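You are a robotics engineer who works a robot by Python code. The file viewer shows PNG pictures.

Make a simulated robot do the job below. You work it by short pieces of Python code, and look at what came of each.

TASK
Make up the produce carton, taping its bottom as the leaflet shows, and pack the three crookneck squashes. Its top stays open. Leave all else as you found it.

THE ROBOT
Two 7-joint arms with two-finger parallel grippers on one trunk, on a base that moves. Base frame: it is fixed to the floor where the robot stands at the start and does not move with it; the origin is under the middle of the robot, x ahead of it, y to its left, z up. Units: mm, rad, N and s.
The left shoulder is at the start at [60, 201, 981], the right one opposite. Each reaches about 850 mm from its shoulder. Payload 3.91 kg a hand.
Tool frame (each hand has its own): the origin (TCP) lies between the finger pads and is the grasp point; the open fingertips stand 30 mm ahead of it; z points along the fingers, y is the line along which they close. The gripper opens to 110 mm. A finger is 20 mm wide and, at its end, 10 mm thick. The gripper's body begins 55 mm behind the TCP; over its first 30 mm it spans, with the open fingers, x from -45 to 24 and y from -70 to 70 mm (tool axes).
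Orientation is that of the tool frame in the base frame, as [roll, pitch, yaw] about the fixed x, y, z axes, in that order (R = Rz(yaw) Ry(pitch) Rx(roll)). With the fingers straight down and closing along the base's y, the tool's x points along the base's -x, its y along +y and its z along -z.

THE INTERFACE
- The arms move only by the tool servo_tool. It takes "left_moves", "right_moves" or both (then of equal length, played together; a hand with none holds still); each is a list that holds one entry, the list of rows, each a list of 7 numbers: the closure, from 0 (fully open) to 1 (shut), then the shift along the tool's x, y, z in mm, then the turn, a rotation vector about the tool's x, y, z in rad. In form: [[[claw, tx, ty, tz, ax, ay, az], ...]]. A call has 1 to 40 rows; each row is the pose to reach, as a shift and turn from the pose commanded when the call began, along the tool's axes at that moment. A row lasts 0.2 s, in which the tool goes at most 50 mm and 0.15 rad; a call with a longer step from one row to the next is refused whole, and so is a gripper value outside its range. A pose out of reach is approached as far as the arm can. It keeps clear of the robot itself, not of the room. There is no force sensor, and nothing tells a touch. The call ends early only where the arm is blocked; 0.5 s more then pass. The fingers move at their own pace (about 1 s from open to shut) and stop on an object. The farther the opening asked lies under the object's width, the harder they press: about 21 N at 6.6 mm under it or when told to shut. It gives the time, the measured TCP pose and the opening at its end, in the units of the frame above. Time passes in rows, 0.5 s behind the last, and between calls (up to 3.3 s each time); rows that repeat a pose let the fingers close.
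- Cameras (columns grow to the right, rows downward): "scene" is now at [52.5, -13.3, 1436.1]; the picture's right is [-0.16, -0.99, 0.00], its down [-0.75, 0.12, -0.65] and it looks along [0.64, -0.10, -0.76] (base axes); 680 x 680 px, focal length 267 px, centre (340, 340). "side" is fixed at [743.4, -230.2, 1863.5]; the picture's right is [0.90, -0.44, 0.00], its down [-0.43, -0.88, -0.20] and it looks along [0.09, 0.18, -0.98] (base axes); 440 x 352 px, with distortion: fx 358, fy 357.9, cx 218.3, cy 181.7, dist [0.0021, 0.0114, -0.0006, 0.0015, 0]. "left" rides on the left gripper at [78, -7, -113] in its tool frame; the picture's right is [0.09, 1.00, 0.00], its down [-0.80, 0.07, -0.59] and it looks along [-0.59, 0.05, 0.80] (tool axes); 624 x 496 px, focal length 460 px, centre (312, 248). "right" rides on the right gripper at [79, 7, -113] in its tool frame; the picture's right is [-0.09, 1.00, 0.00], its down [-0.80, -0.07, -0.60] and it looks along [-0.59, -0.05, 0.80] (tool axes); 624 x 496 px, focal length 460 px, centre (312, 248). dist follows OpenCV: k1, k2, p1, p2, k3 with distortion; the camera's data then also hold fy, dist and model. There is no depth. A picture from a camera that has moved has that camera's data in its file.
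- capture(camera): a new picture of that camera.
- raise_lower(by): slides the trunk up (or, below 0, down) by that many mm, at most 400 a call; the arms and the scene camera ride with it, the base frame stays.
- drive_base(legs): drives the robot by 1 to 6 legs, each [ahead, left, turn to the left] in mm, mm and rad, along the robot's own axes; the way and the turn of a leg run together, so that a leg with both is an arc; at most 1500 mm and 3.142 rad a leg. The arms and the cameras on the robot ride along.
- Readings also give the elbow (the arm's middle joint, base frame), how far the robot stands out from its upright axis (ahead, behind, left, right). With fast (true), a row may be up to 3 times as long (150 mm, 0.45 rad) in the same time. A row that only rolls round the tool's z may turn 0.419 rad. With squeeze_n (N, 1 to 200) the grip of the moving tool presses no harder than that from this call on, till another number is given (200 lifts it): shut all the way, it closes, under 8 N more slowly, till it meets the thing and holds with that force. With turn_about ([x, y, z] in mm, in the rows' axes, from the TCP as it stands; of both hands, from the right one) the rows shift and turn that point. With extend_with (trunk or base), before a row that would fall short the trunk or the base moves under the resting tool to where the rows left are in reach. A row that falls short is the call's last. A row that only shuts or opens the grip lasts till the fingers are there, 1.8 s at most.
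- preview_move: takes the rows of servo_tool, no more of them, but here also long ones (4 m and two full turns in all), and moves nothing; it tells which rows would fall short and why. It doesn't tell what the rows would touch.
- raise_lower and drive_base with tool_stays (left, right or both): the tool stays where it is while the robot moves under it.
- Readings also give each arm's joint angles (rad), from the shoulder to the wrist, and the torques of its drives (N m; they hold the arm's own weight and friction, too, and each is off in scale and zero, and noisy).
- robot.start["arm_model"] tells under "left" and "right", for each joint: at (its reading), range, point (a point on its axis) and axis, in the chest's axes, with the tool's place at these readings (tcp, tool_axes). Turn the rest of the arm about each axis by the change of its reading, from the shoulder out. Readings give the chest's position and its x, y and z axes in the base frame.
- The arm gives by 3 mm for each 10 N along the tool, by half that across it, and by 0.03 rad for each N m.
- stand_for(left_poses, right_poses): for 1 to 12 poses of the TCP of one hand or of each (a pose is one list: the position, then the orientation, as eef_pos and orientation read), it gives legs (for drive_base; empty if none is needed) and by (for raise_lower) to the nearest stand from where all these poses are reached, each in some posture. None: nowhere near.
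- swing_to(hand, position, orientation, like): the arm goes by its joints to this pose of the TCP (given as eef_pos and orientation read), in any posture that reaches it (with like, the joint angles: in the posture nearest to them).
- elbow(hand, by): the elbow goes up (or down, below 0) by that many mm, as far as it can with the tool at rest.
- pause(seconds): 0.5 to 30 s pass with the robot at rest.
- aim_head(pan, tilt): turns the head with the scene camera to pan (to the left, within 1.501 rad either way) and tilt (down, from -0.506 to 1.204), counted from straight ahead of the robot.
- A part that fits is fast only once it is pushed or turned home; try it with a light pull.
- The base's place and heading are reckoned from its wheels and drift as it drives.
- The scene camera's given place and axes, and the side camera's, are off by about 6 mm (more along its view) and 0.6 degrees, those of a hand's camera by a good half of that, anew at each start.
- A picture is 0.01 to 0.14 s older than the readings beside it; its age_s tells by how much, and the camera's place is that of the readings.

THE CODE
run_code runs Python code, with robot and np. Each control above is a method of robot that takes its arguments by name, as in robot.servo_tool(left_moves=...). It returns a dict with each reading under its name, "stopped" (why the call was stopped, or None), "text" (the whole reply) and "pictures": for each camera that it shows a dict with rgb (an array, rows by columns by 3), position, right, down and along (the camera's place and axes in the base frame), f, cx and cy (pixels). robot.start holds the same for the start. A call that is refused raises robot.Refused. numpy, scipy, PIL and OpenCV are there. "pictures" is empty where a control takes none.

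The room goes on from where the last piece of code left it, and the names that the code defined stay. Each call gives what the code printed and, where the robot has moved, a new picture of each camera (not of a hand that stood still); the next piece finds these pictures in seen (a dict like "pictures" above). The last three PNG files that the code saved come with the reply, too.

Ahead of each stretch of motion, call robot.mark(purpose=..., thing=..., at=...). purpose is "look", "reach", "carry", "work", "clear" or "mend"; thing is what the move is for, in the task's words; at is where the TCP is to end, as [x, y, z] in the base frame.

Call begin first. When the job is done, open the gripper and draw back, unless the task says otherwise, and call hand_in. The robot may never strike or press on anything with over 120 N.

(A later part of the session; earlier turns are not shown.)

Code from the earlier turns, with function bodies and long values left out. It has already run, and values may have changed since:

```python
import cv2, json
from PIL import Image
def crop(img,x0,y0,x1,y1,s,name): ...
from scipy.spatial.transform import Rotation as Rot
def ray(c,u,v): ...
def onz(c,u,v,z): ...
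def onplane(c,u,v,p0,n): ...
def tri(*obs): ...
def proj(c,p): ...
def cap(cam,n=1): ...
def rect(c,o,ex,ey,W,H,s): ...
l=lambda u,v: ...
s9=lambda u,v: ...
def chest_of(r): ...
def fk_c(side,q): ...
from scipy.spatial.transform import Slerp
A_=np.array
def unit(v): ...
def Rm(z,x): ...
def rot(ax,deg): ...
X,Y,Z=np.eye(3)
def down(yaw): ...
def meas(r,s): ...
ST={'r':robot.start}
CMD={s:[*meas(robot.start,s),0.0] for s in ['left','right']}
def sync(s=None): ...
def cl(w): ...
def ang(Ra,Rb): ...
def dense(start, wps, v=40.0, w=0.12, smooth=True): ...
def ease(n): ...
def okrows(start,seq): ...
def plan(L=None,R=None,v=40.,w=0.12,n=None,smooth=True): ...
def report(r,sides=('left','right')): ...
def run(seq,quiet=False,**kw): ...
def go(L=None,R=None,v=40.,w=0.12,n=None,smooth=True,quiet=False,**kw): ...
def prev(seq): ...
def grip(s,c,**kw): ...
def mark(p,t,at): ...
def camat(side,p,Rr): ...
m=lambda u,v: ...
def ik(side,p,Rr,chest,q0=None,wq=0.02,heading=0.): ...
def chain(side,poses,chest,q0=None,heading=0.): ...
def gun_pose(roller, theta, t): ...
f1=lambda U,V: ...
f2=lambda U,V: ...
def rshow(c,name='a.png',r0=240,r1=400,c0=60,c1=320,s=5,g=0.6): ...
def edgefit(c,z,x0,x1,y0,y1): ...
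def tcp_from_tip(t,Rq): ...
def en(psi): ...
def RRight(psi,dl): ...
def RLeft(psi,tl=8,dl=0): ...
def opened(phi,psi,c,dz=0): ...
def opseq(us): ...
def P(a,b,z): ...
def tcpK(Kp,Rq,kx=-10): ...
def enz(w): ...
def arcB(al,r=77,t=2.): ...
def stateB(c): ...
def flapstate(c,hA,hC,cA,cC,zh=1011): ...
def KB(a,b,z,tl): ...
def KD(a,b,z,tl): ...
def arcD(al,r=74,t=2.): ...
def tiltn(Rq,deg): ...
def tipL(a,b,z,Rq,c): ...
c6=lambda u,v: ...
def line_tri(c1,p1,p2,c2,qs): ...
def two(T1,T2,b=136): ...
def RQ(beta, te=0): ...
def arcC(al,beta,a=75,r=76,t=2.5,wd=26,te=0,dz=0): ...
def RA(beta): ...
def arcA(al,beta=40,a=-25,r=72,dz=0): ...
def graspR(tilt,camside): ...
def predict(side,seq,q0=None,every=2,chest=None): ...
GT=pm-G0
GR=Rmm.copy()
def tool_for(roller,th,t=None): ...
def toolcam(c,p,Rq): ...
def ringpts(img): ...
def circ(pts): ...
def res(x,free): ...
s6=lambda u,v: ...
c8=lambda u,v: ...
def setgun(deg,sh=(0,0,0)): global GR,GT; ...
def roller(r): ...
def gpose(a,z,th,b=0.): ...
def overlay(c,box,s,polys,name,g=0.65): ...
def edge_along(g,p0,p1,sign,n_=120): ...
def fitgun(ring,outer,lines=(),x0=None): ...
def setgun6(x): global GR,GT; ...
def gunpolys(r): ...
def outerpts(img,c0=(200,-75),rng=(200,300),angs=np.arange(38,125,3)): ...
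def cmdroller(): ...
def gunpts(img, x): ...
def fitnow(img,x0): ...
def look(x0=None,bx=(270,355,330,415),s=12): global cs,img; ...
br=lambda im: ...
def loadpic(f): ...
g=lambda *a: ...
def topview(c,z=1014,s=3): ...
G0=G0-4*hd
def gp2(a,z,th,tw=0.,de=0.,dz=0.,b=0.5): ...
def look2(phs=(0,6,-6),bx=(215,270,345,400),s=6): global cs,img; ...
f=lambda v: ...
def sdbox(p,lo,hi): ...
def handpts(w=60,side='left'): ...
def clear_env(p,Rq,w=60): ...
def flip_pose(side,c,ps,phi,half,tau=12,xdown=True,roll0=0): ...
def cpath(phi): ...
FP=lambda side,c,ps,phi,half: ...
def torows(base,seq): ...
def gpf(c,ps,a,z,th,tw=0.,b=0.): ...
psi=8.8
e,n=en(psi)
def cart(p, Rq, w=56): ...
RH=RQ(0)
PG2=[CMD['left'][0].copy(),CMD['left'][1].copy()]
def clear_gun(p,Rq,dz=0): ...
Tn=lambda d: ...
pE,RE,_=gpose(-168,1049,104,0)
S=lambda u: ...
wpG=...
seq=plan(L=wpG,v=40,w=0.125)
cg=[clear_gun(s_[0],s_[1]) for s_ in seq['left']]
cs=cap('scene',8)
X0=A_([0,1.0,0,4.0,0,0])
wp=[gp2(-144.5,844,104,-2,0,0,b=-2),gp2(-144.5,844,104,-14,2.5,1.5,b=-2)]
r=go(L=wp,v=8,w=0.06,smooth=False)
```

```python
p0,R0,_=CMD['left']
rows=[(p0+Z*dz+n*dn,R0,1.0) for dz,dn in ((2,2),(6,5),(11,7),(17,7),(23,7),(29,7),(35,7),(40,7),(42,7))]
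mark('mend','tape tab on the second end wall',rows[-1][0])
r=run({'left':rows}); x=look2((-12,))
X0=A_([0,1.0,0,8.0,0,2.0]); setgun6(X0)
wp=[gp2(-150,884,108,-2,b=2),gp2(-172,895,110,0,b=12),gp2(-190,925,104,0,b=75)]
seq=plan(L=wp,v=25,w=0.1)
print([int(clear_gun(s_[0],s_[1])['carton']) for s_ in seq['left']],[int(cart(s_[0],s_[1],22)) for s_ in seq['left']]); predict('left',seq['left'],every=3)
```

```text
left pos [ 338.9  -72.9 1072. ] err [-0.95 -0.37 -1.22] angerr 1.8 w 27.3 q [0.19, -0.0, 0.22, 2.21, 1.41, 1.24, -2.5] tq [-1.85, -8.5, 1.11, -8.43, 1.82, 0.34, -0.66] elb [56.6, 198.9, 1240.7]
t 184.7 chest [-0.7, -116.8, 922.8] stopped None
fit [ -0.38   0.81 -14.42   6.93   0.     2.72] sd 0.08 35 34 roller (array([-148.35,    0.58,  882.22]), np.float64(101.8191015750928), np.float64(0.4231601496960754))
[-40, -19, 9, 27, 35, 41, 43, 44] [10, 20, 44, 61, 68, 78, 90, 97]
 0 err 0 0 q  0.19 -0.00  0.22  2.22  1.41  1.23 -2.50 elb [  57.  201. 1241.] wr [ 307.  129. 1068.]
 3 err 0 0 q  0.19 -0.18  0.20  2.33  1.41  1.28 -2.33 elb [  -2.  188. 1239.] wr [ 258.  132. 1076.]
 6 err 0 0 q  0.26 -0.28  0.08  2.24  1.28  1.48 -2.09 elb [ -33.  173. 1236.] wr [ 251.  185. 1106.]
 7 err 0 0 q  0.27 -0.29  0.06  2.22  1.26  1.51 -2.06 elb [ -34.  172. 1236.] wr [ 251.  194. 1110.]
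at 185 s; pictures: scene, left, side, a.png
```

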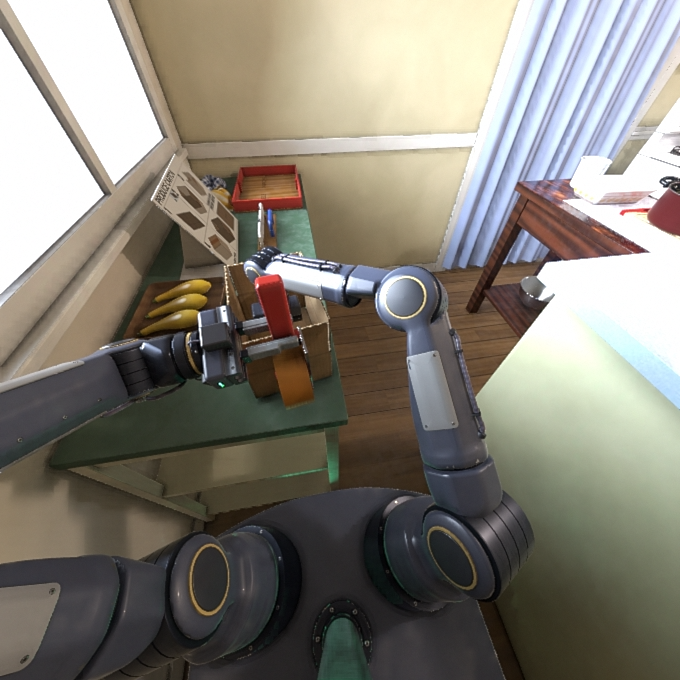

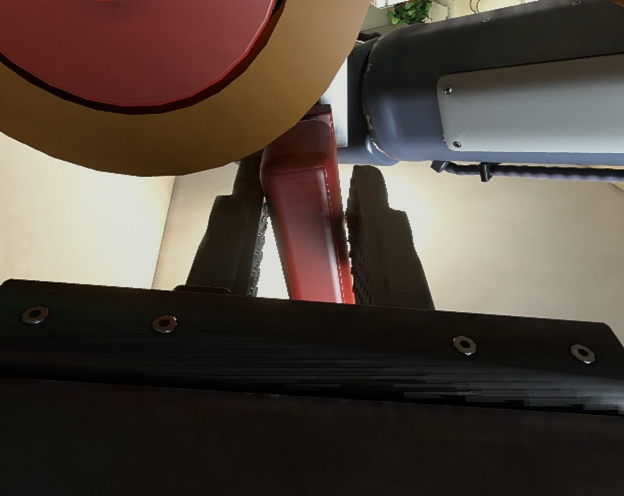

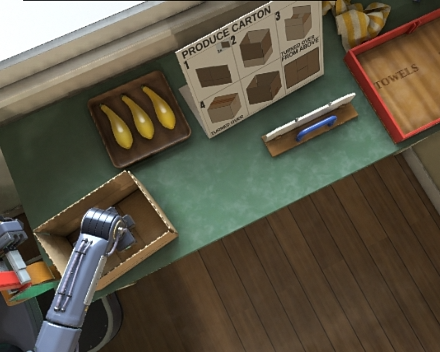

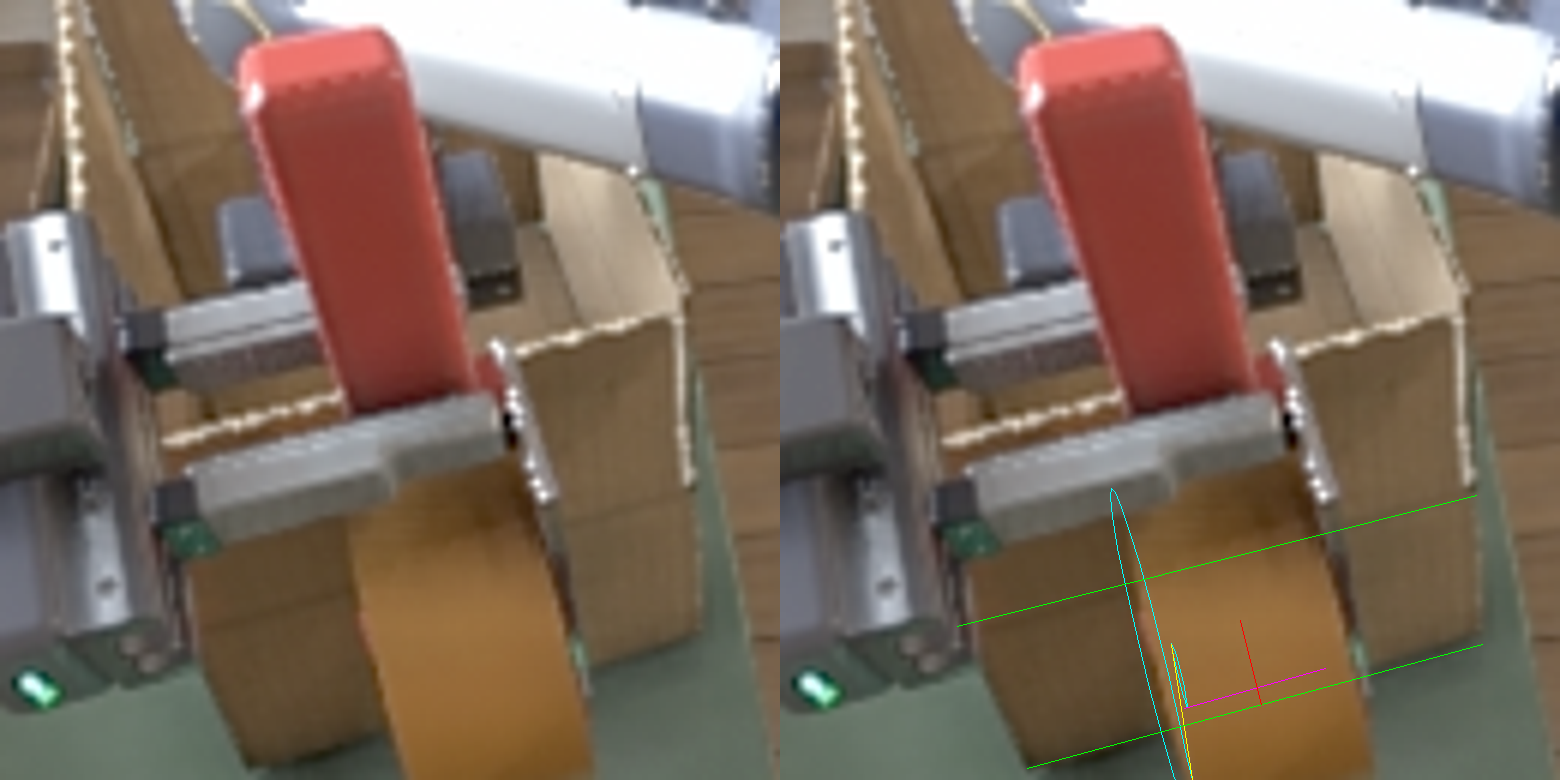

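```python
mark('carry','tape gun',wp[-1][0])
r=run(seq); x=look2((0,),bx=(220,320,350,450))
cs=cap('scene',30)
w1=rect(cs,P(-134,120,800),-n,Z,240,240,4)
w1=(np.clip((w1.astype(float)-30)/(190-30),0,1)*255).astype(np.uint8)
for zz in range(820,1041,20): cv2.line(w1,(0,int((1040-zz)*4)),(20,int((1040-zz)*4)),(255,0,0),1)
Image.fromarray(w1).save('b.png')
```

```text
left pos [ 281.7   -8.1 1114.5] err [ 0.6   0.59 -0.17] angerr 0.2 w 22.2 q [0.2, -0.29, 0.0, 2.22, 1.25, 1.49, -2.05] tq [-0.98, -3.53, 0.77, -6.68, 2.0, 0.66, 0.14] elb [-38.3, 178.3, 1231.5]
t 187.4 chest [-0.6, -116.0, 921.2] stopped None
fit [-0.58  0.92  0.2   8.64  0.    2.01] sd 0.07 31 39 roller (array([-188.68,   75.46,  924.34]), np.float64(104.17983617819029), np.float64(-0.007508939285257945))
at 187 s; pictures: scene, left, side, a.png, b.png
```

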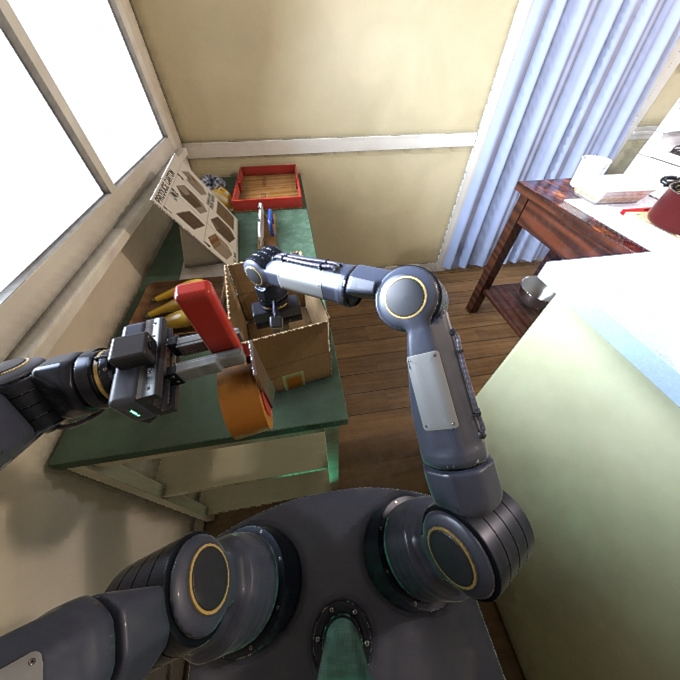

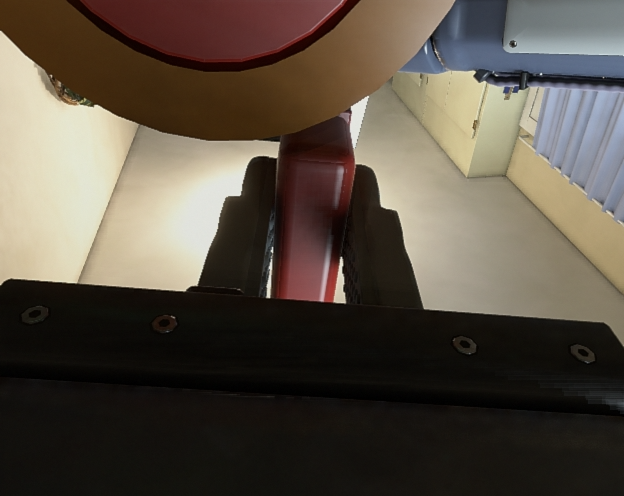

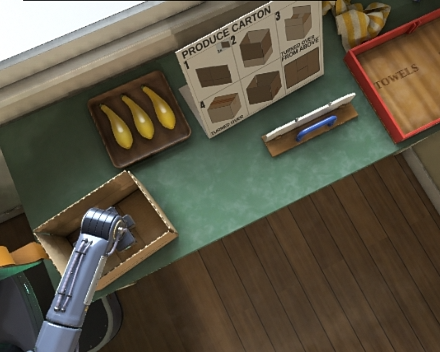

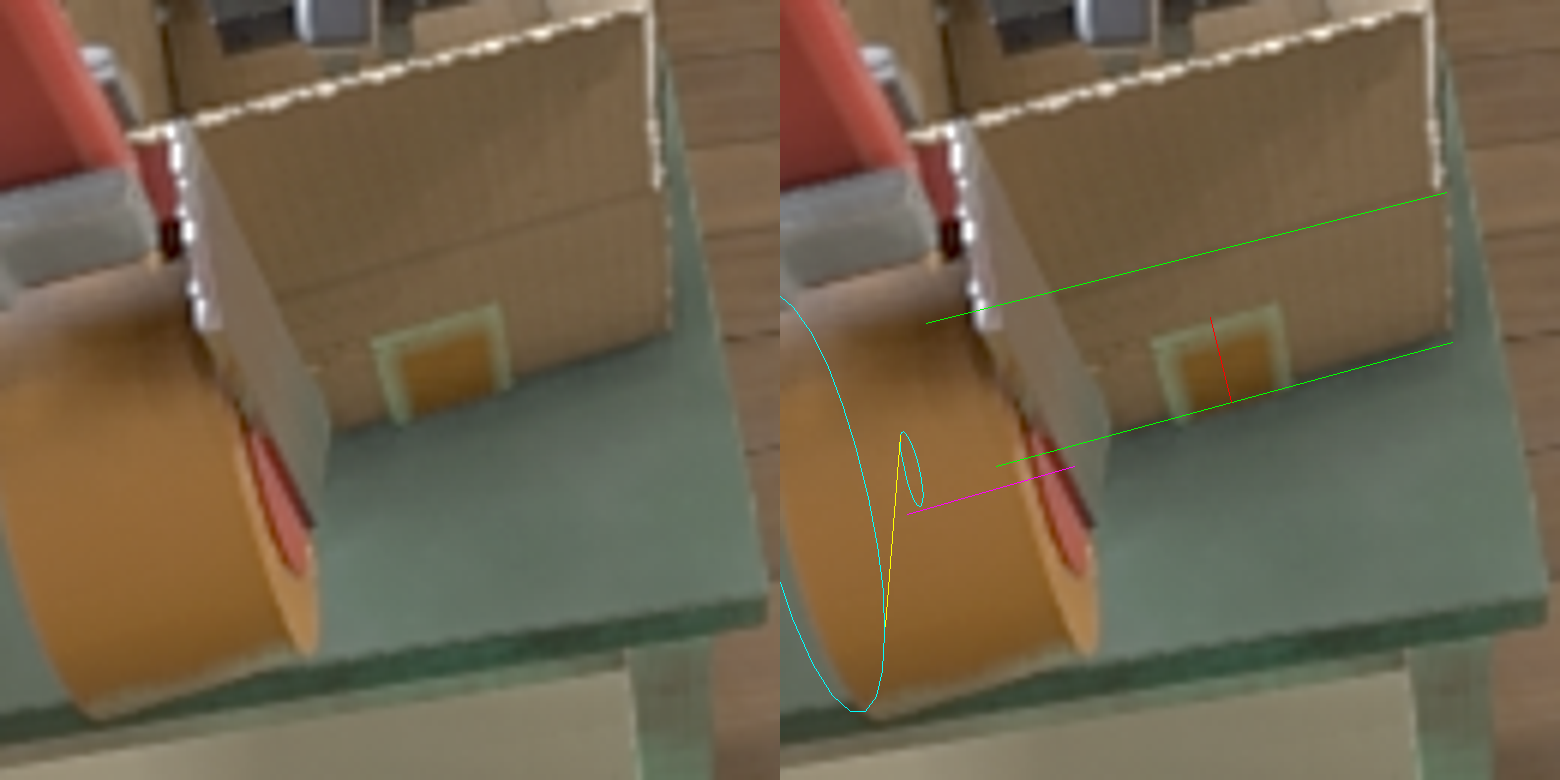

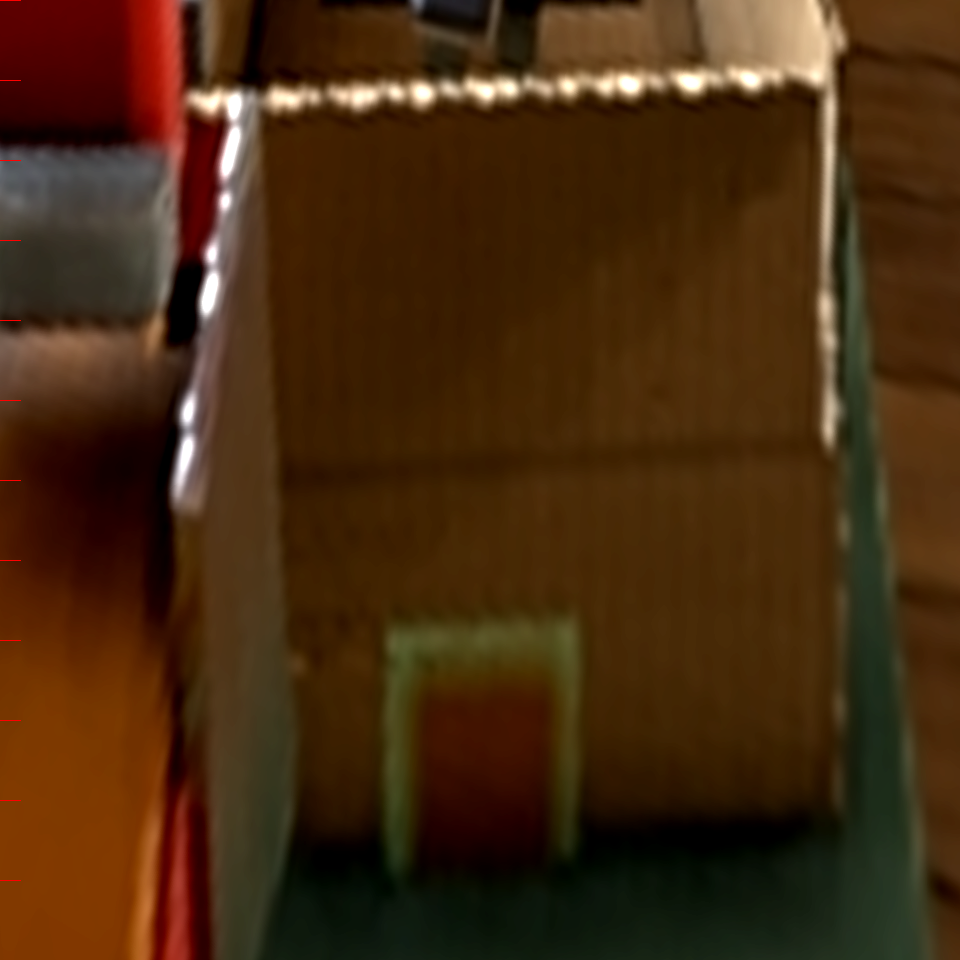

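```python
X0=A_([0,0.9,0,8.6,0,1.8]); setgun6(X0)
Rput=np.eye(3)@GR; pput=G0+GT; print(pput,PG2[0])
Tn=lambda d:rot(X,-d)@Rput
sl=Slerp([0,1],Rot.from_matrix([CMD['left'][1],Tn(30)])); S=lambda u:sl(u).as_matrix()
wpG=[(A_([318,92,1100]),S(0.55),1.0),(A_([392,142,1010]),Tn(30),1.0),(pput+A_([-32,-24,52]),Tn(8),1.0),(pput+A_([0,-2,10]),Rput,1.0)]
wr=[(P(20,0,960),RH,0.9),(P(20,0,1068),RH,0.9),(P(-10,-150,1100),RQ(15),0.7),(A_([400,-400,1060]),RQ(25),0.5)]
seq=plan(L=wpG,R=wr,v=42,w=0.125)
for dz in (4,0): seq['left'].append((pput+A_([0,-2,dz]),Rput,1.0)); seq['right'].append(seq['right'][-1])
for a,b in zip(seq['left'],seq['right']): print(a[0].round(),{k:int(v) for k,v in clear_gun(a[0],a[1]).items()},int(cart(a[0],a[1],22)),'|',enz(b[0]).round(),int(cart(b[0],b[1],110*(1-b[2]))))
predict('left',seq['left'],every=4); predict('right',seq['right'],every=4)
print(robot.preview_move(left_moves=[torows(CMD['left'],seq['left'])],right_moves=[torows(CMD['right'],seq['right'])])['text'])
```

```text
[478.42 193.3  859.76] [473.94 202.24 859.5 ]
[ 282.   -3. 1115.] {'carton': 43, 'sill': 336, 'table': 90, 'xmin': 206} 100 | [ 20.  -0. 859.] 19
[ 283.   11. 1114.] {'carton': 41, 'sill': 311, 'table': 87, 'xmin': 206} 109 | [ 20.  -0. 884.] 19
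[ 288.   29. 1113.] {'carton': 45, 'sill': 276, 'table': 84, 'xmin': 208} 108 | [ 20.  -0. 921.] 19
[ 293.   46. 1111.] {'carton': 65, 'sill': 242, 'table': 83, 'xmin': 211} 100 | [ 20.  -0. 957.] 19
[ 300.   62. 1108.] {'carton': 72, 'sill': 209, 'table': 82, 'xmin': 216} 95 | [ 20.  -0. 998.] 43
[ 308.   77. 1105.] {'carton': 84, 'sill': 177, 'table': 83, 'xmin': 222} 92 | [  20.   -0. 1040.] 73
[ 317.   90. 1101.] {'carton': 91, 'sill': 148, 'table': 85, 'xmin': 229} 92 | [  20.   -0. 1067.] 78
[ 327.  102. 1093.] {'carton': 90, 'sill': 121, 'table': 85, 'xmin': 237} 93 | [  18.  -13. 1079.] 69
[ 341.  113. 1078.] {'carton': 90, 'sill': 98, 'table': 80, 'xmin': 250} 88 | [  11.  -49. 1089.] 49
[ 357.  123. 1058.] {'carton': 86, 'sill': 80, 'table': 71, 'xmin': 265} 85 | [   2.  -94. 1096.] 50
[ 374.  132. 1036.] {'carton': 57, 'sill': 66, 'table': 61, 'xmin': 280} 89 | [  -7. -137. 1100.] 63
[ 389.  141. 1014.] {'carton': 32, 'sill': 58, 'table': 53, 'xmin': 295} 97 | [ -16. -170. 1100.] 76
[403. 148. 992.] {'carton': 26, 'sill': 54, 'table': 47, 'xmin': 309} 104 | [ -31. -199. 1098.] 93
[416. 154. 968.] {'carton': 30, 'sill': 56, 'table': 39, 'xmin': 321} 110 | [ -52. -227. 1095.] 112
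[429. 160. 942.] {'carton': 34, 'sill': 60, 'table': 31, 'xmin': 335} 106 | [ -78. -252. 1090.] 131
[443. 167. 917.] {'carton': 40, 'sill': 65, 'table': 25, 'xmin': 349} 105 | [-108. -277. 1083.] 149
[460. 178. 893.] {'carton': 49, 'sill': 73, 'table': 17, 'xmin': 365} 108 | [-141. -299. 1073.] 166
[473. 187. 877.] {'carton': 57, 'sill': 80, 'table': 12, 'xmin': 378} 112 | [-165. -314. 1064.] 179
[478. 191. 870.] {'carton': 61, 'sill': 82, 'table': 10, 'xmin': 384} 112 | [-176. -320. 1060.] 185
[478. 191. 864.] {'carton': 61, 'sill': 89, 'table': 4, 'xmin': 384} 112 | [-176. -320. 1060.] 185
[478. 191. 860.] {'carton': 61, 'sill': 93, 'table': 0, 'xmin': 384} 112 | [-176. -320. 1060.] 185
 0 err 0 0 q  0.21 -0.29 -0.00  2.20  1.22  1.50 -2.02 elb [ -38.  178. 1232.] wr [ 251.  200. 1116.]
 4 err 0 0 q  0.28 -0.25 -0.02  1.91  0.85  1.61 -1.81 elb [ -23.  176. 1237.] wr [ 274.  253. 1180.]
 8 err 0 0 q  0.29 -0.10  0.04  1.67  0.49  1.62 -1.67 elb [  25.  192. 1241.] wr [ 327.  265. 1215.]
12 err 0 0 q  0.23  0.12  0.08  1.59  0.10  1.45 -1.57 elb [  98.  210. 1233.] wr [ 403.  240. 1175.]
16 err 0 0 q  0.13  0.34  0.03  1.60 -0.28  1.18 -1.40 elb [ 171.  209. 1215.] wr [ 460.  198. 1097.]
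20 err 0 0 q  0.12  0.44 -0.01  1.58 -0.37  1.11 -1.37 elb [ 199.  207. 1204.] wr [ 478.  195. 1065.]
 0 err 0 0 q -0.32  1.07  0.50  1.00 -0.72  1.43  0.69 elb [ 339. -285. 1107.] wr [ 545.  -54. 1064.]
 4 err 0 0 q -0.47  1.03  0.52  0.61 -0.70  1.81  0.57 elb [ 317. -254. 1130.] wr [ 545.  -54. 1203.]
 8 err 2 1 q -0.61  0.94 -0.25  0.37  0.00  1.96  0.29 elb [ 282. -239. 1162.] wr [ 544. -129. 1292.]
12 err 0 0 q -0.36  0.60 -0.23  0.76  0.09  1.85  0.04 elb [ 235. -350. 1207.] wr [ 534. -319. 1294.]
16 err 0 0 q -0.18  0.24 -0.29  1.23  0.12  1.76 -0.22 elb [ 135. -416. 1235.] wr [ 444. -455. 1261.]
20 err 0 0 q -0.14  0.15 -0.32  1.34  0.12  1.74 -0.31 elb [ 107. -425. 1238.] wr [ 413. -486. 1246.]
right hand would fall short: row 7, 8 (row 7: joint 6 at its end (1 is at the shoulder); short by 15.0 mm and 0.0 rad; another posture of the arm reaches the last pose; with extend_with the robot looks for a place from which the rows are in reach)
at 187 s; pictures: scene, side
```

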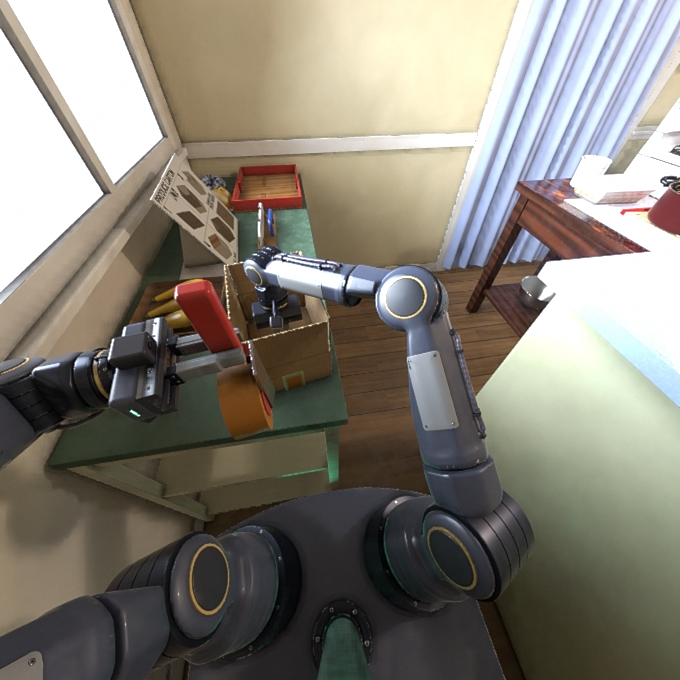

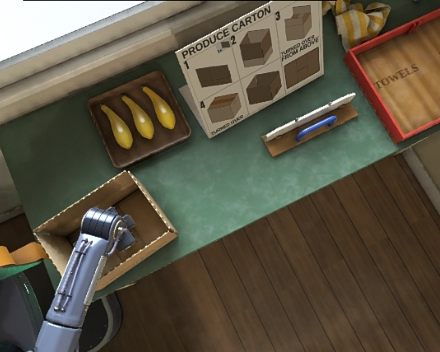

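```python
mark('clear','carton',P(20,0,958))
r=robot.raise_lower(by=110); ST['r']=r; print(r['stopped'])
for s in ('left','right'): CMD[s][0]=CMD[s][0]+Z*110
report(r)
sl=Slerp([0,1],Rot.from_matrix([CMD['left'][1],Tn(30)])); S=lambda u:sl(u).as_matrix()
wpG=[(A_([318,92,1150]),S(0.55),1.0),(A_([392,143,1010]),Tn(30),1.0),(pput+A_([-32,-24,52]),Tn(8),1.0),(pput+A_([0,-2,10]),Rput,1.0)]
wr=[(P(18,0,1060),RQ(3),0.9),(P(-10,-130,1090),RQ(18),0.8),(A_([400,-400,1060]),RQ(25),0.5)]
seq=plan(L=wpG,R=wr,v=42,w=0.125)
for dz in (4,0): seq['left'].append((pput+A_([0,-2,dz]),Rput,1.0)); seq['right'].append(seq['right'][-1])
print([int(clear_gun(a[0],a[1])['carton']) for a in seq['left']],[int(clear_gun(a[0],a[1])['sill']) for a in seq['left']],[int(cart(b[0],b[1],110*(1-b[2]))) for b in seq['right']])
predict('right',seq['right'],every=4)
print(robot.preview_move(left_moves=[torows(CMD['left'],seq['left'])],right_moves=[torows(CMD['right'],seq['right'])])['text'])
```

```text
None
left pos [ 282.9   -7.5 1222.8] err [ 1.8   1.19 -1.87] angerr 0.3 w 22.2 q [0.21, -0.29, 0.01, 2.22, 1.25, 1.5, -2.06] tq [-1.09, -4.36, 1.15, -6.86, 1.91, 0.7, 0.15] elb [-36.3, 175.6, 1340.6]
right pos [544.6 -53.8 955.8] err [ 0.08  0.08 -2.2 ] angerr 0.3 w 10.9 q [-0.32, 1.07, 0.5, 1.03, -0.73, 1.4, 0.7] tq [-6.2, -17.55, 4.55, -5.12, 0.06, 0.13, -0.06] elb [339.9, -286.6, 1213.6]
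t 189.3 chest [1.2, -116.9, 1031.4] stopped None
[45, 40, 53, 85, 106, 113, 110, 99, 76, 36, 27, 31, 37, 46, 57, 61, 61, 61] [333, 301, 256, 215, 176, 141, 109, 82, 63, 57, 56, 59, 63, 71, 79, 83, 89, 93] [23, 46, 73, 75, 64, 41, 43, 55, 68, 87, 107, 127, 146, 165, 178, 185, 185, 185]
 0 err 0 0 q -0.32  1.06  0.51  1.00 -0.72  1.43  0.69 elb [ 340. -287. 1219.] wr [ 545.  -55. 1177.]
 4 err 0 0 q -0.30  0.93  0.59  0.89 -0.62  1.59  0.61 elb [ 320. -312. 1248.] wr [ 545.  -99. 1277.]
 8 err 0 0 q  0.17  0.66  0.71  1.18 -0.41  1.50  0.34 elb [ 264. -442. 1271.] wr [ 537. -292. 1283.]
12 err 0 0 q  0.60  0.39  0.76  1.47 -0.21  1.44  0.02 elb [ 165. -493. 1302.] wr [ 467. -425. 1267.]
16 err 0 0 q  0.84  0.23  0.73  1.63 -0.08  1.41 -0.25 elb [ 111. -484. 1322.] wr [ 413. -486. 1246.]
17 err 0 0 q  0.84  0.23  0.73  1.63 -0.08  1.41 -0.25 elb [ 111. -484. 1322.] wr [ 413. -486. 1246.]
every row is in reach
at 189 s; pictures: scene, right, left, side
```

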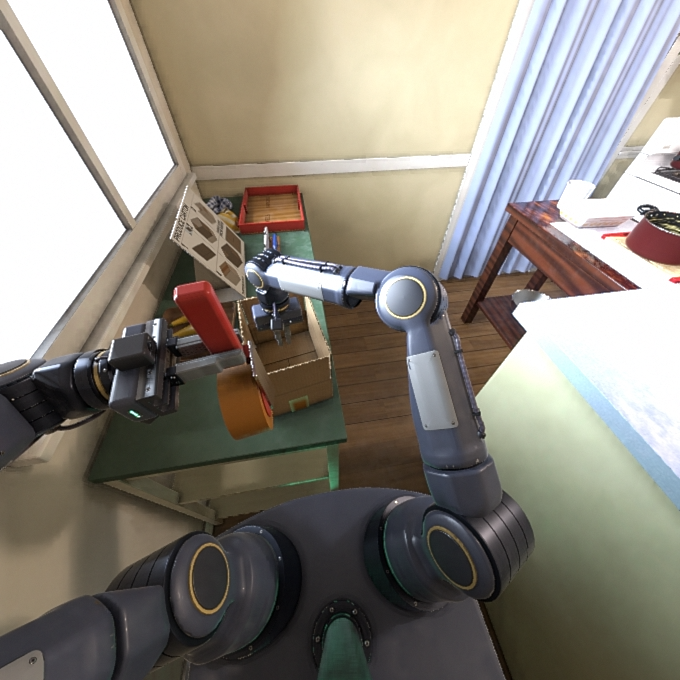

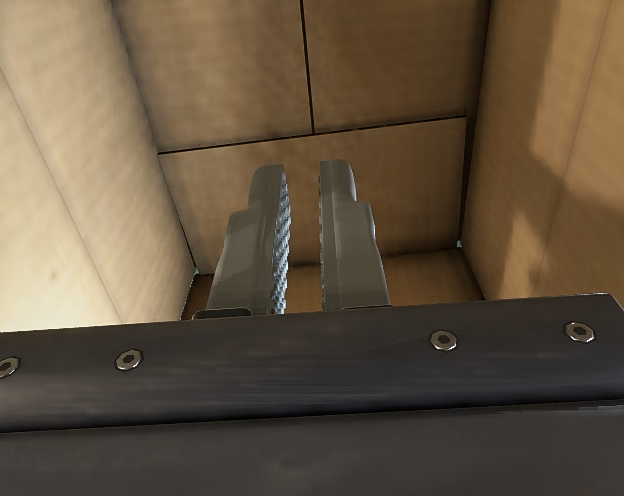

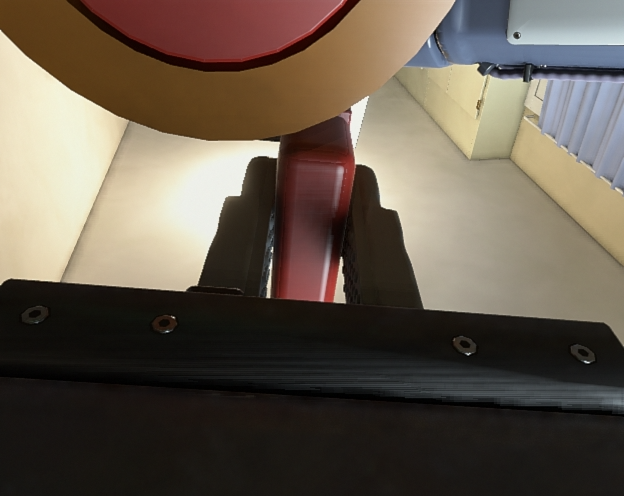

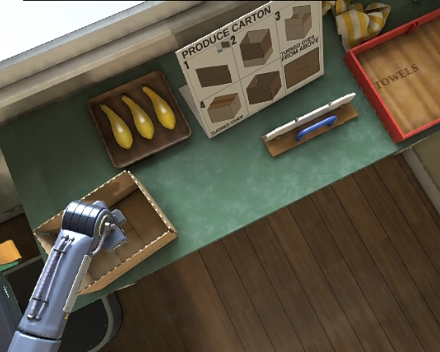

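```python
CMD['left'][0]=CMD['left'][0]+A_([1.3,0.8,-1.5]); CMD['right'][0]=CMD['right'][0]+A_([0,0,-2.5])
mark('carry','tape gun',seq['left'][-1][0])
r=run(seq); print([l for l in r['text'].split('\n') if 'reach' in l])
img=cap('left',3)['rgb']; x=fitnow(img,X0)[0]; print(x); setgun6(x)
p,Rq=meas(r,'left'); Rgun=Rq@GR.T; print('gun',p-Rgun@GT,G0,np.degrees(Rot.from_matrix(Rgun).as_rotvec())); setgun6(X0)
csd=cap('side',20); cs=cap('scene',20)
o=A_([570,110,852.]); ims=[]
for c in (csd,cs):
    im=br(rect(c,o,X,Y,270,270,3)).copy()
    for xx in range(600,840,50): cv2.line(im,(int((xx-570)*3),0),(int((xx-570)*3),12),(255,0,0),1)
    for yy in range(150,380,50): cv2.line(im,(0,int((380-yy)*3)),(12,int((380-yy)*3)),(255,0,0),1)
    ims.append(im)
Image.fromarray(np.hstack(ims)).save('a.png')
```

```text
left pos [477.8 189.8 861.5] err [-0.62 -1.5   1.74] angerr 0.5 w 22.2 q [0.08, 0.61, -0.17, 1.69, -0.32, 0.79, -1.41] tq [-5.17, -14.91, 1.49, -4.54, 0.36, -0.13, 0.03] elb [253.3, 192.2, 1284.9]
right pos [ 399.5 -400.7 1062.3] err [-0.5 -0.7  2.3] angerr 0.1 w 54.8 q [0.83, 0.21, 0.72, 1.64, -0.07, 1.42, -0.26] tq [-3.18, -10.16, 3.73, -5.3, 0.41, 0.11, -0.01] elb [106.2, -483.1, 1323.8]
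t 194.3 chest [1.4, -118.2, 1031.5] stopped None
[]
[ 0.28 -1.5   0.15  7.8  -0.   -0.14]
gun [474.22 384.18 847.09] [474.55 388.45 850.  ] [-2.03 -0.37 -0.04]
at 194 s; pictures: scene, right, left, side, a.png
```

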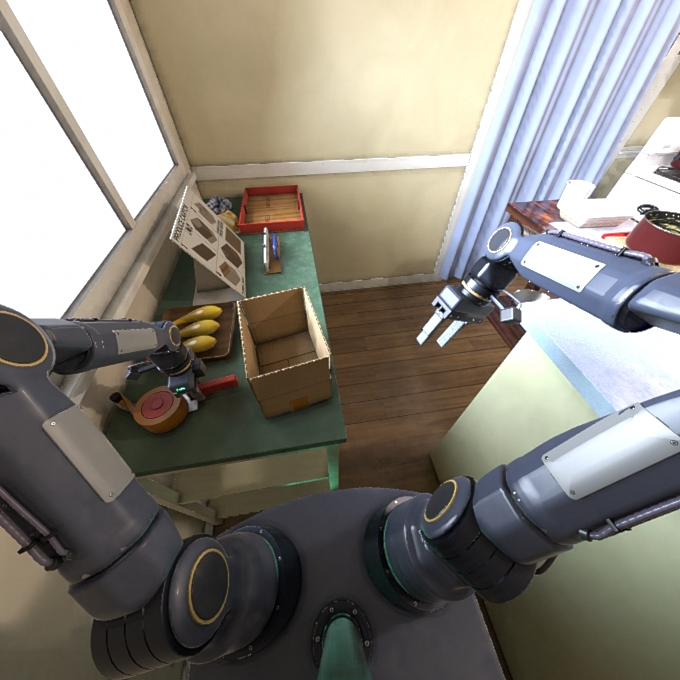

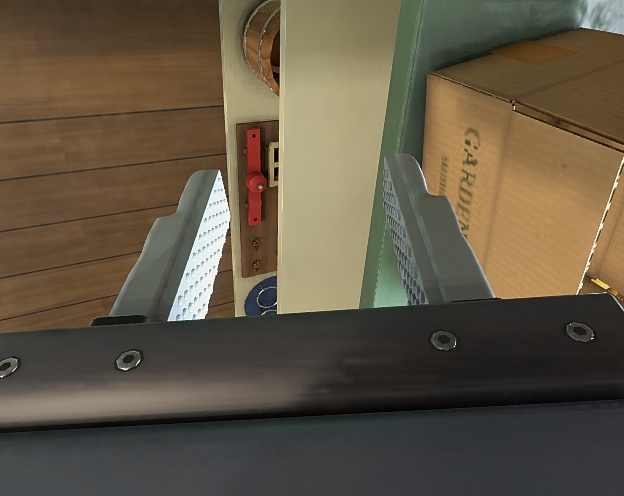

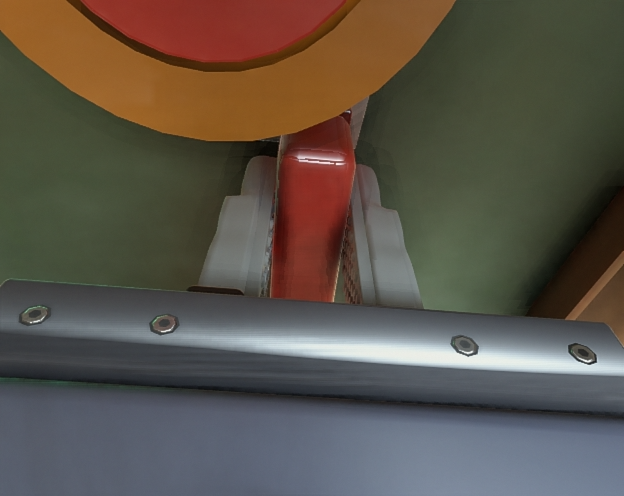

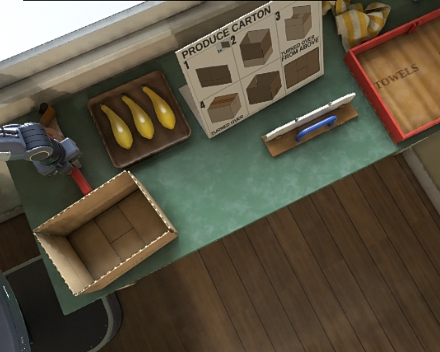

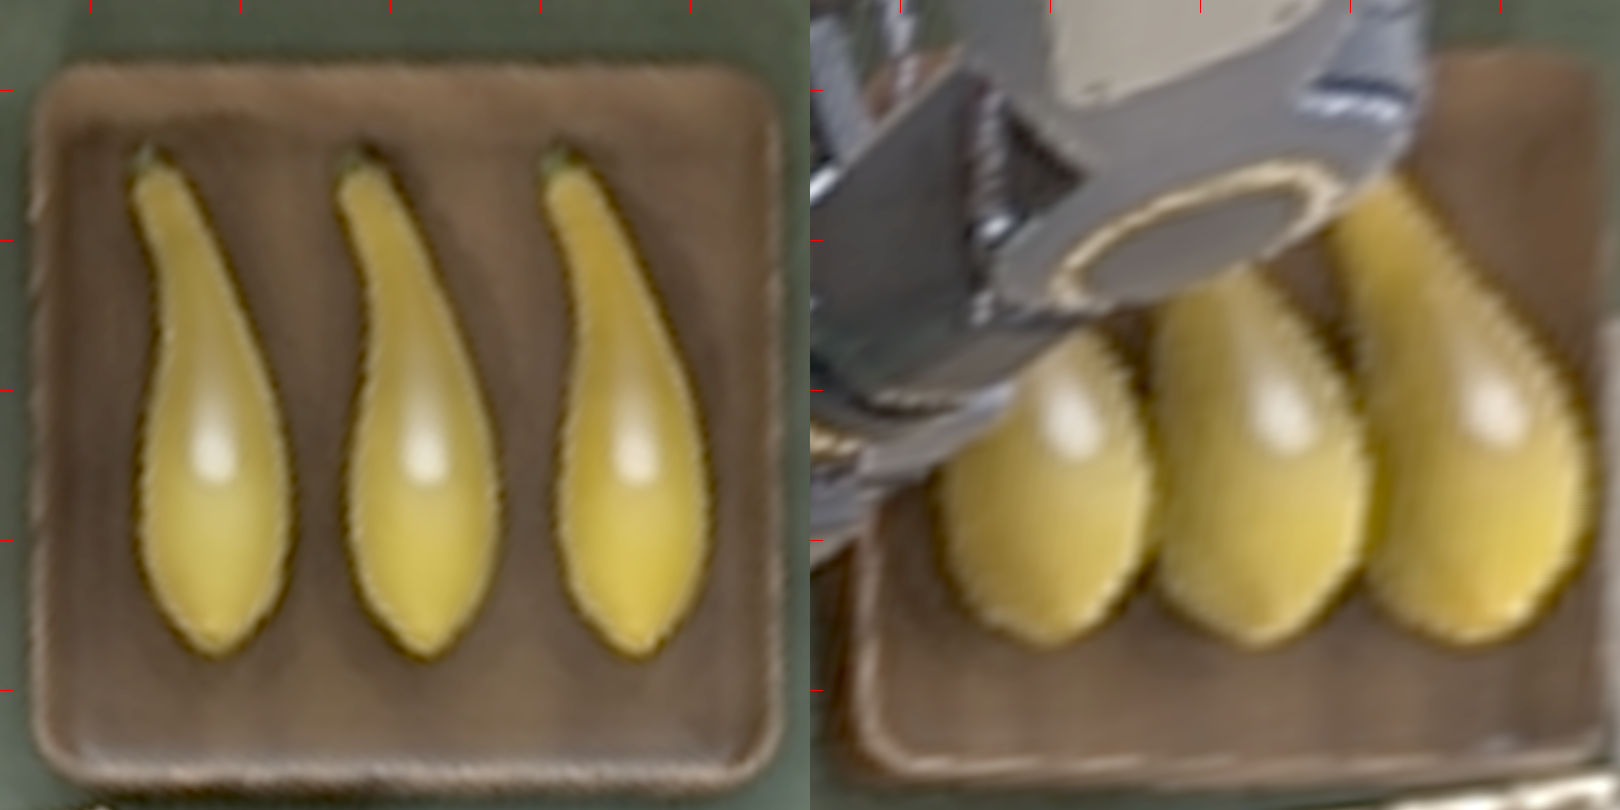

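```python
cs58=cl(59)
mark('clear','tape gun',CMD['left'][0])
r=grip('left',cl(50))
print(r['left_eef_pos']-CMD['left'][0]); pl0,Rl0=meas(r,'left'); CMD['left']=[pl0+A_([0.3,0,0.2]),Rl0,cl(50)]
def RS(yaw,t=0.):
    # tool x along yaw; the fingers point t degrees to the right of that direction
    x_=A_([np.cos(np.radians(yaw)),np.sin(np.radians(yaw)),0]); rt=np.cross(x_,Z)
    return Rm(-Z*np.cos(np.radians(t))+rt*np.sin(np.radians(t)),x_)
S1=A_([642,218,852.])
wl=[(pl0+A_([0,-2,62]),Rl0,cl(52)),(A_([560,208,945]),RS(95),cs58),(S1+Z*75,RS(92),cs58)]
mark('reach','crookneck squash',S1+Z*15)
r=go(L=wl,v=42)
cL=cap('left',2); o=A_([570,110,852.])
def trayview(c,z=852):
    im=br(rect(c,A_([570,110,z]),X,Y,270,270,3)).copy()
    for xx in (642,711.5,781.5): cv2.circle(im,(int((xx-570)*3),int((380-212)*3)),3,(255,0,0),-1)
    return im
csd=cap('side',10); Image.fromarray(np.hstack([trayview(cL),trayview(csd)])).save('a.png'); print(cL['position'])
```

```text
left pos [477.6 190.1 861.1] err [-0.82 -1.2   1.34] angerr 0.2 w 50.0 q [0.09, 0.61, -0.17, 1.69, -0.31, 0.79, -1.42] tq [-4.38, -15.29, 0.95, -4.76, 0.14, -0.09, 0.05] elb [252.2, 196.0, 1284.6]
t 195.9 chest [1.4, -118.2, 1031.5] stopped None
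[-0.82 -1.2   1.34]
left pos [641.9 218.3 926.9] err [-0.1  0.3 -0.1] angerr 0.2 w 58.8 q [0.13, 0.98, -0.08, 0.75, -0.28, 1.36, -1.66] tq [-6.95, -20.34, 0.43, -6.01, 0.03, -0.23, 0.11] elb [334.7, 179.2, 1200.0]
t 198.0 chest [1.8, -118.2, 1031.5] stopped None
[ 632.7  295.9 1038.9]
at 198 s; pictures: scene, left, side, a.png
```

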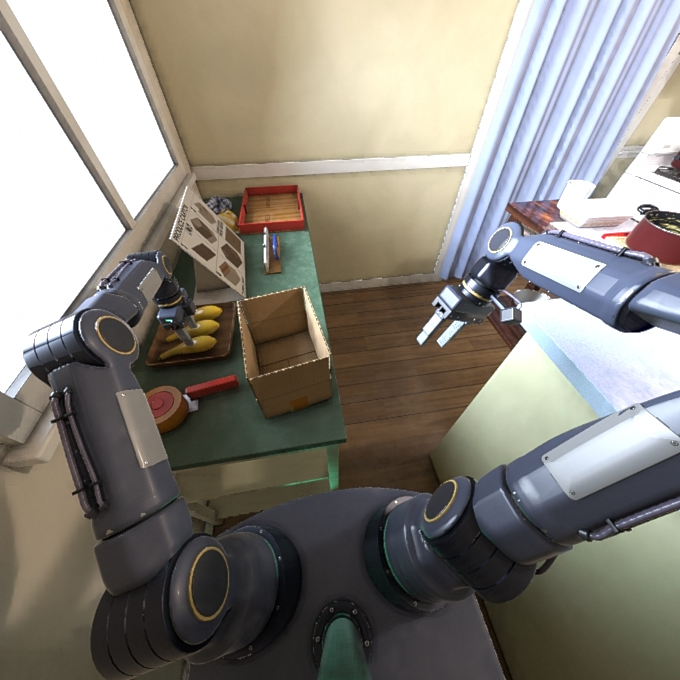

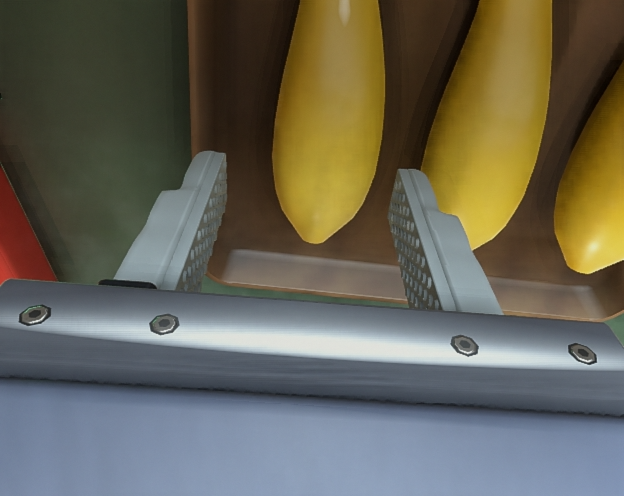

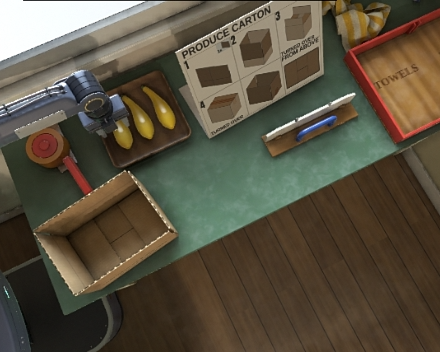

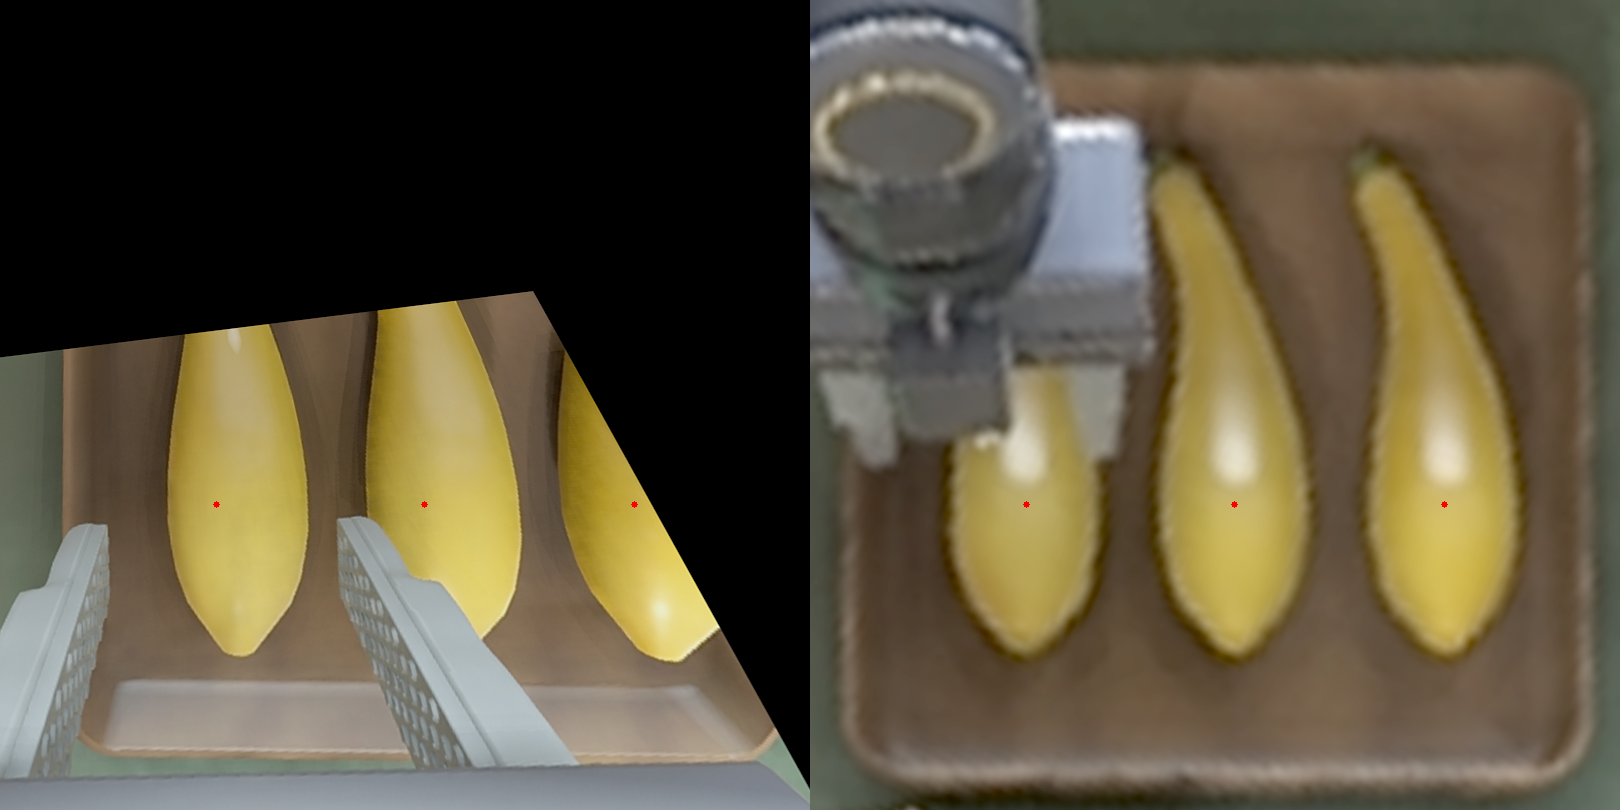

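```python
S1=A_([649,217,850.])
mark('reach','crookneck squash',S1+Z*16)
r=go(L=[(S1+Z*55,RS(92),cl(58)),(S1+Z*16,RS(92),cl(58))],v=22,quiet=True)
r=grip('left',1.0,squeeze_n=12)
def Q(a,b,z): return P(a,b-2,z)
def place_pose(a,b,yaw,t,ahead,zc=851.5):
    Rq=RS(yaw,t); return Q(a,b,zc)-ahead*Rq[:,2],Rq
# squash outline in its own axes (along the neck, to the left, up), from the grasp point
SQ=A_([[s_,l_+r_*np.cos(a),r_*np.sin(a)] for s_,l_,r_ in ((-57,0,4),(-40,0,17),(-20,0,23),(0,0,24),(25,1,21),(55,7,14),(85,14,10),(112,23,6)) for a in np.linspace(0,2*np.pi,9)[:-1]])
def sqpts(p,Rq,t_pick,ahead):
    Rp=RS(92,t_pick); B=np.column_stack([A_([np.cos(np.radians(92)),np.sin(np.radians(92)),0]),A_([-np.sin(np.radians(92)),np.cos(np.radians(92)),0]),Z])
    L_=(SQ@B.T)@Rp+A_([0,0,ahead]); return p+L_@Rq.T
WALLS=[([-133,87,820],[133,91,1014]),([-133,-95,820],[133,-91,1014]),([-133,-95,820],[-129,91,1014]),([129,-95,820],[133,91,1014])]
def wallc(W):
    E=A_([enz(w_) for w_ in W]); return min(sdbox(E,A_(a,float),A_(b,float)).min() for a,b in WALLS)
def handpts2(w):
    H=handpts(w); H[:,1]=np.where(np.isclose(abs(H[:,1]),70),np.sign(H[:,1])*59,H[:,1]); return H
def check(seq,t_pick,ahead,w=48):
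    for p,Rq,c in seq['left']:
        Ws=sqpts(p,Rq,t_pick,ahead); H=p+handpts2(w)@Rq.T
        print(enz(p).round(),'squash %d hand %d low %d tiplow %d sill %d'%(wallc(Ws),wallc(H),Ws[:,2].min(),H[:,2].min(),sdbox(np.vstack([H,Ws]),A_([0,360,968]),A_([2000,500,998])).min()))
pP,RP=place_pose(60,-38,psi+180,-13,16)
wl=[(S1+Z*70,RS(92),1.0),(A_([615,150,1035]),RS(120,4),1.0),(Q(52,40,1085),RS(170,4),1.0),(Q(52,-15,1045),RS(psi+180,-3),1.0),(pP+A_([0,0,70])+10*n-4*e,RS(psi+180,-11),1.0),(pP+Z*8,RP,1.0)]
seq=plan(L=wl,v=42,w=0.13); check(seq,0,16); predict('left',seq['left'],every=3)
print(robot.preview_move(left_moves=[torows(CMD['left'],seq['left'])])['text'])
```

```text
left pos [648.4 216.2 863.8] err [-0.6 -0.8 -2.2] angerr 0.4 w 47.2 q [0.16, 1.07, -0.08, 0.77, -0.29, 1.25, -1.65] tq [-6.84, -21.28, 0.7, -6.27, 0.05, -0.21, 0.1] elb [351.5, 184.3, 1171.9]
t 200.8 chest [1.8, -118.2, 1031.5] stopped None
[165. 252. 879.] squash 106 hand 115 low 839 tiplow 849 sill 41
[165. 252. 908.] squash 106 hand 118 low 868 tiplow 878 sill 41
[162. 249. 945.] squash 103 hand 113 low 904 tiplow 914 sill 50
[151. 235. 980.] squash 89 hand 98 low 940 tiplow 949 sill 57
[ 137.  215. 1011.] squash 68 hand 89 low 970 tiplow 979 sill 85
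[ 123.  194. 1032.] squash 49 hand 82 low 992 tiplow 1000 sill 116
[ 112.  175. 1045.] squash 35 hand 60 low 1004 tiplow 1012 sill 147
[ 100.  154. 1056.] squash 27 hand 38 low 1015 tiplow 1023 sill 182
[  88.  132. 1065.] squash 22 hand 22 low 1025 tiplow 1033 sill 220
[  76.  108. 1073.] squash 21 hand 27 low 1033 tiplow 1041 sill 258
[  66.   84. 1080.] squash 25 hand 37 low 1039 tiplow 1047 sill 291
[  57.   61. 1083.] squash 35 hand 41 low 1043 tiplow 1051 sill 315
[  52.   39. 1085.] squash 47 hand 44 low 1045 tiplow 1052 sill 337
[  50.   16. 1079.] squash 50 hand 49 low 1038 tiplow 1047 sill 361
[  51.   -6. 1062.] squash 35 hand 52 low 1022 tiplow 1031 sill 373
[  52.  -18. 1041.] squash 20 hand 37 low 1000 tiplow 1008 sill 373
[  54.  -22. 1004.] squash 18 hand 29 low 964 tiplow 970 sill 366
[ 55. -25. 957.] squash 16 hand 18 low 917 tiplow 922 sill 358
[ 57. -29. 915.] squash 14 hand 15 low 876 tiplow 879 sill 354
[ 59. -34. 887.] squash 12 hand 11 low 848 tiplow 850 sill 357
[ 60. -36. 875.] squash 11 hand 9 low 836 tiplow 838 sill 358
 0 err 0 0 q  0.15  1.06 -0.08  0.74 -0.29  1.29 -1.65 elb [ 352.  182. 1172.] wr [ 649.  217. 1084.]
 3 err 0 0 q  0.05  0.90 -0.12  0.77 -0.27  1.41 -1.41 elb [ 325.  168. 1225.] wr [ 633.  196. 1185.]
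 6 err 0 0 q -0.16  0.74 -0.20  0.93 -0.26  1.42 -0.91 elb [ 286.  135. 1278.] wr [ 597.  125. 1249.]
 9 err 0 0 q -0.35  0.72 -0.27  0.99 -0.24  1.48 -0.40 elb [ 268.   99. 1298.] wr [ 576.   49. 1278.]
12 err 0 0 q -0.51  0.78 -0.33  0.94 -0.18  1.55  0.08 elb [ 267.   58. 1298.] wr [ 568.  -24. 1289.]
15 err 0 0 q -0.53  0.86 -0.33  0.97 -0.03  1.42  0.45 elb [ 282.   38. 1283.] wr [ 577.  -54. 1245.]
18 err 0 0 q -0.40  0.95 -0.26  1.19  0.07  1.03  0.36 elb [ 313.   49. 1254.] wr [ 579.  -36. 1116.]
20 err 0 0 q -0.37  1.02 -0.24  1.19  0.09  0.94  0.34 elb [ 328.   47. 1235.] wr [ 583.  -38. 1075.]
every row is in reach
at 201 s; pictures: scene, left, side
```

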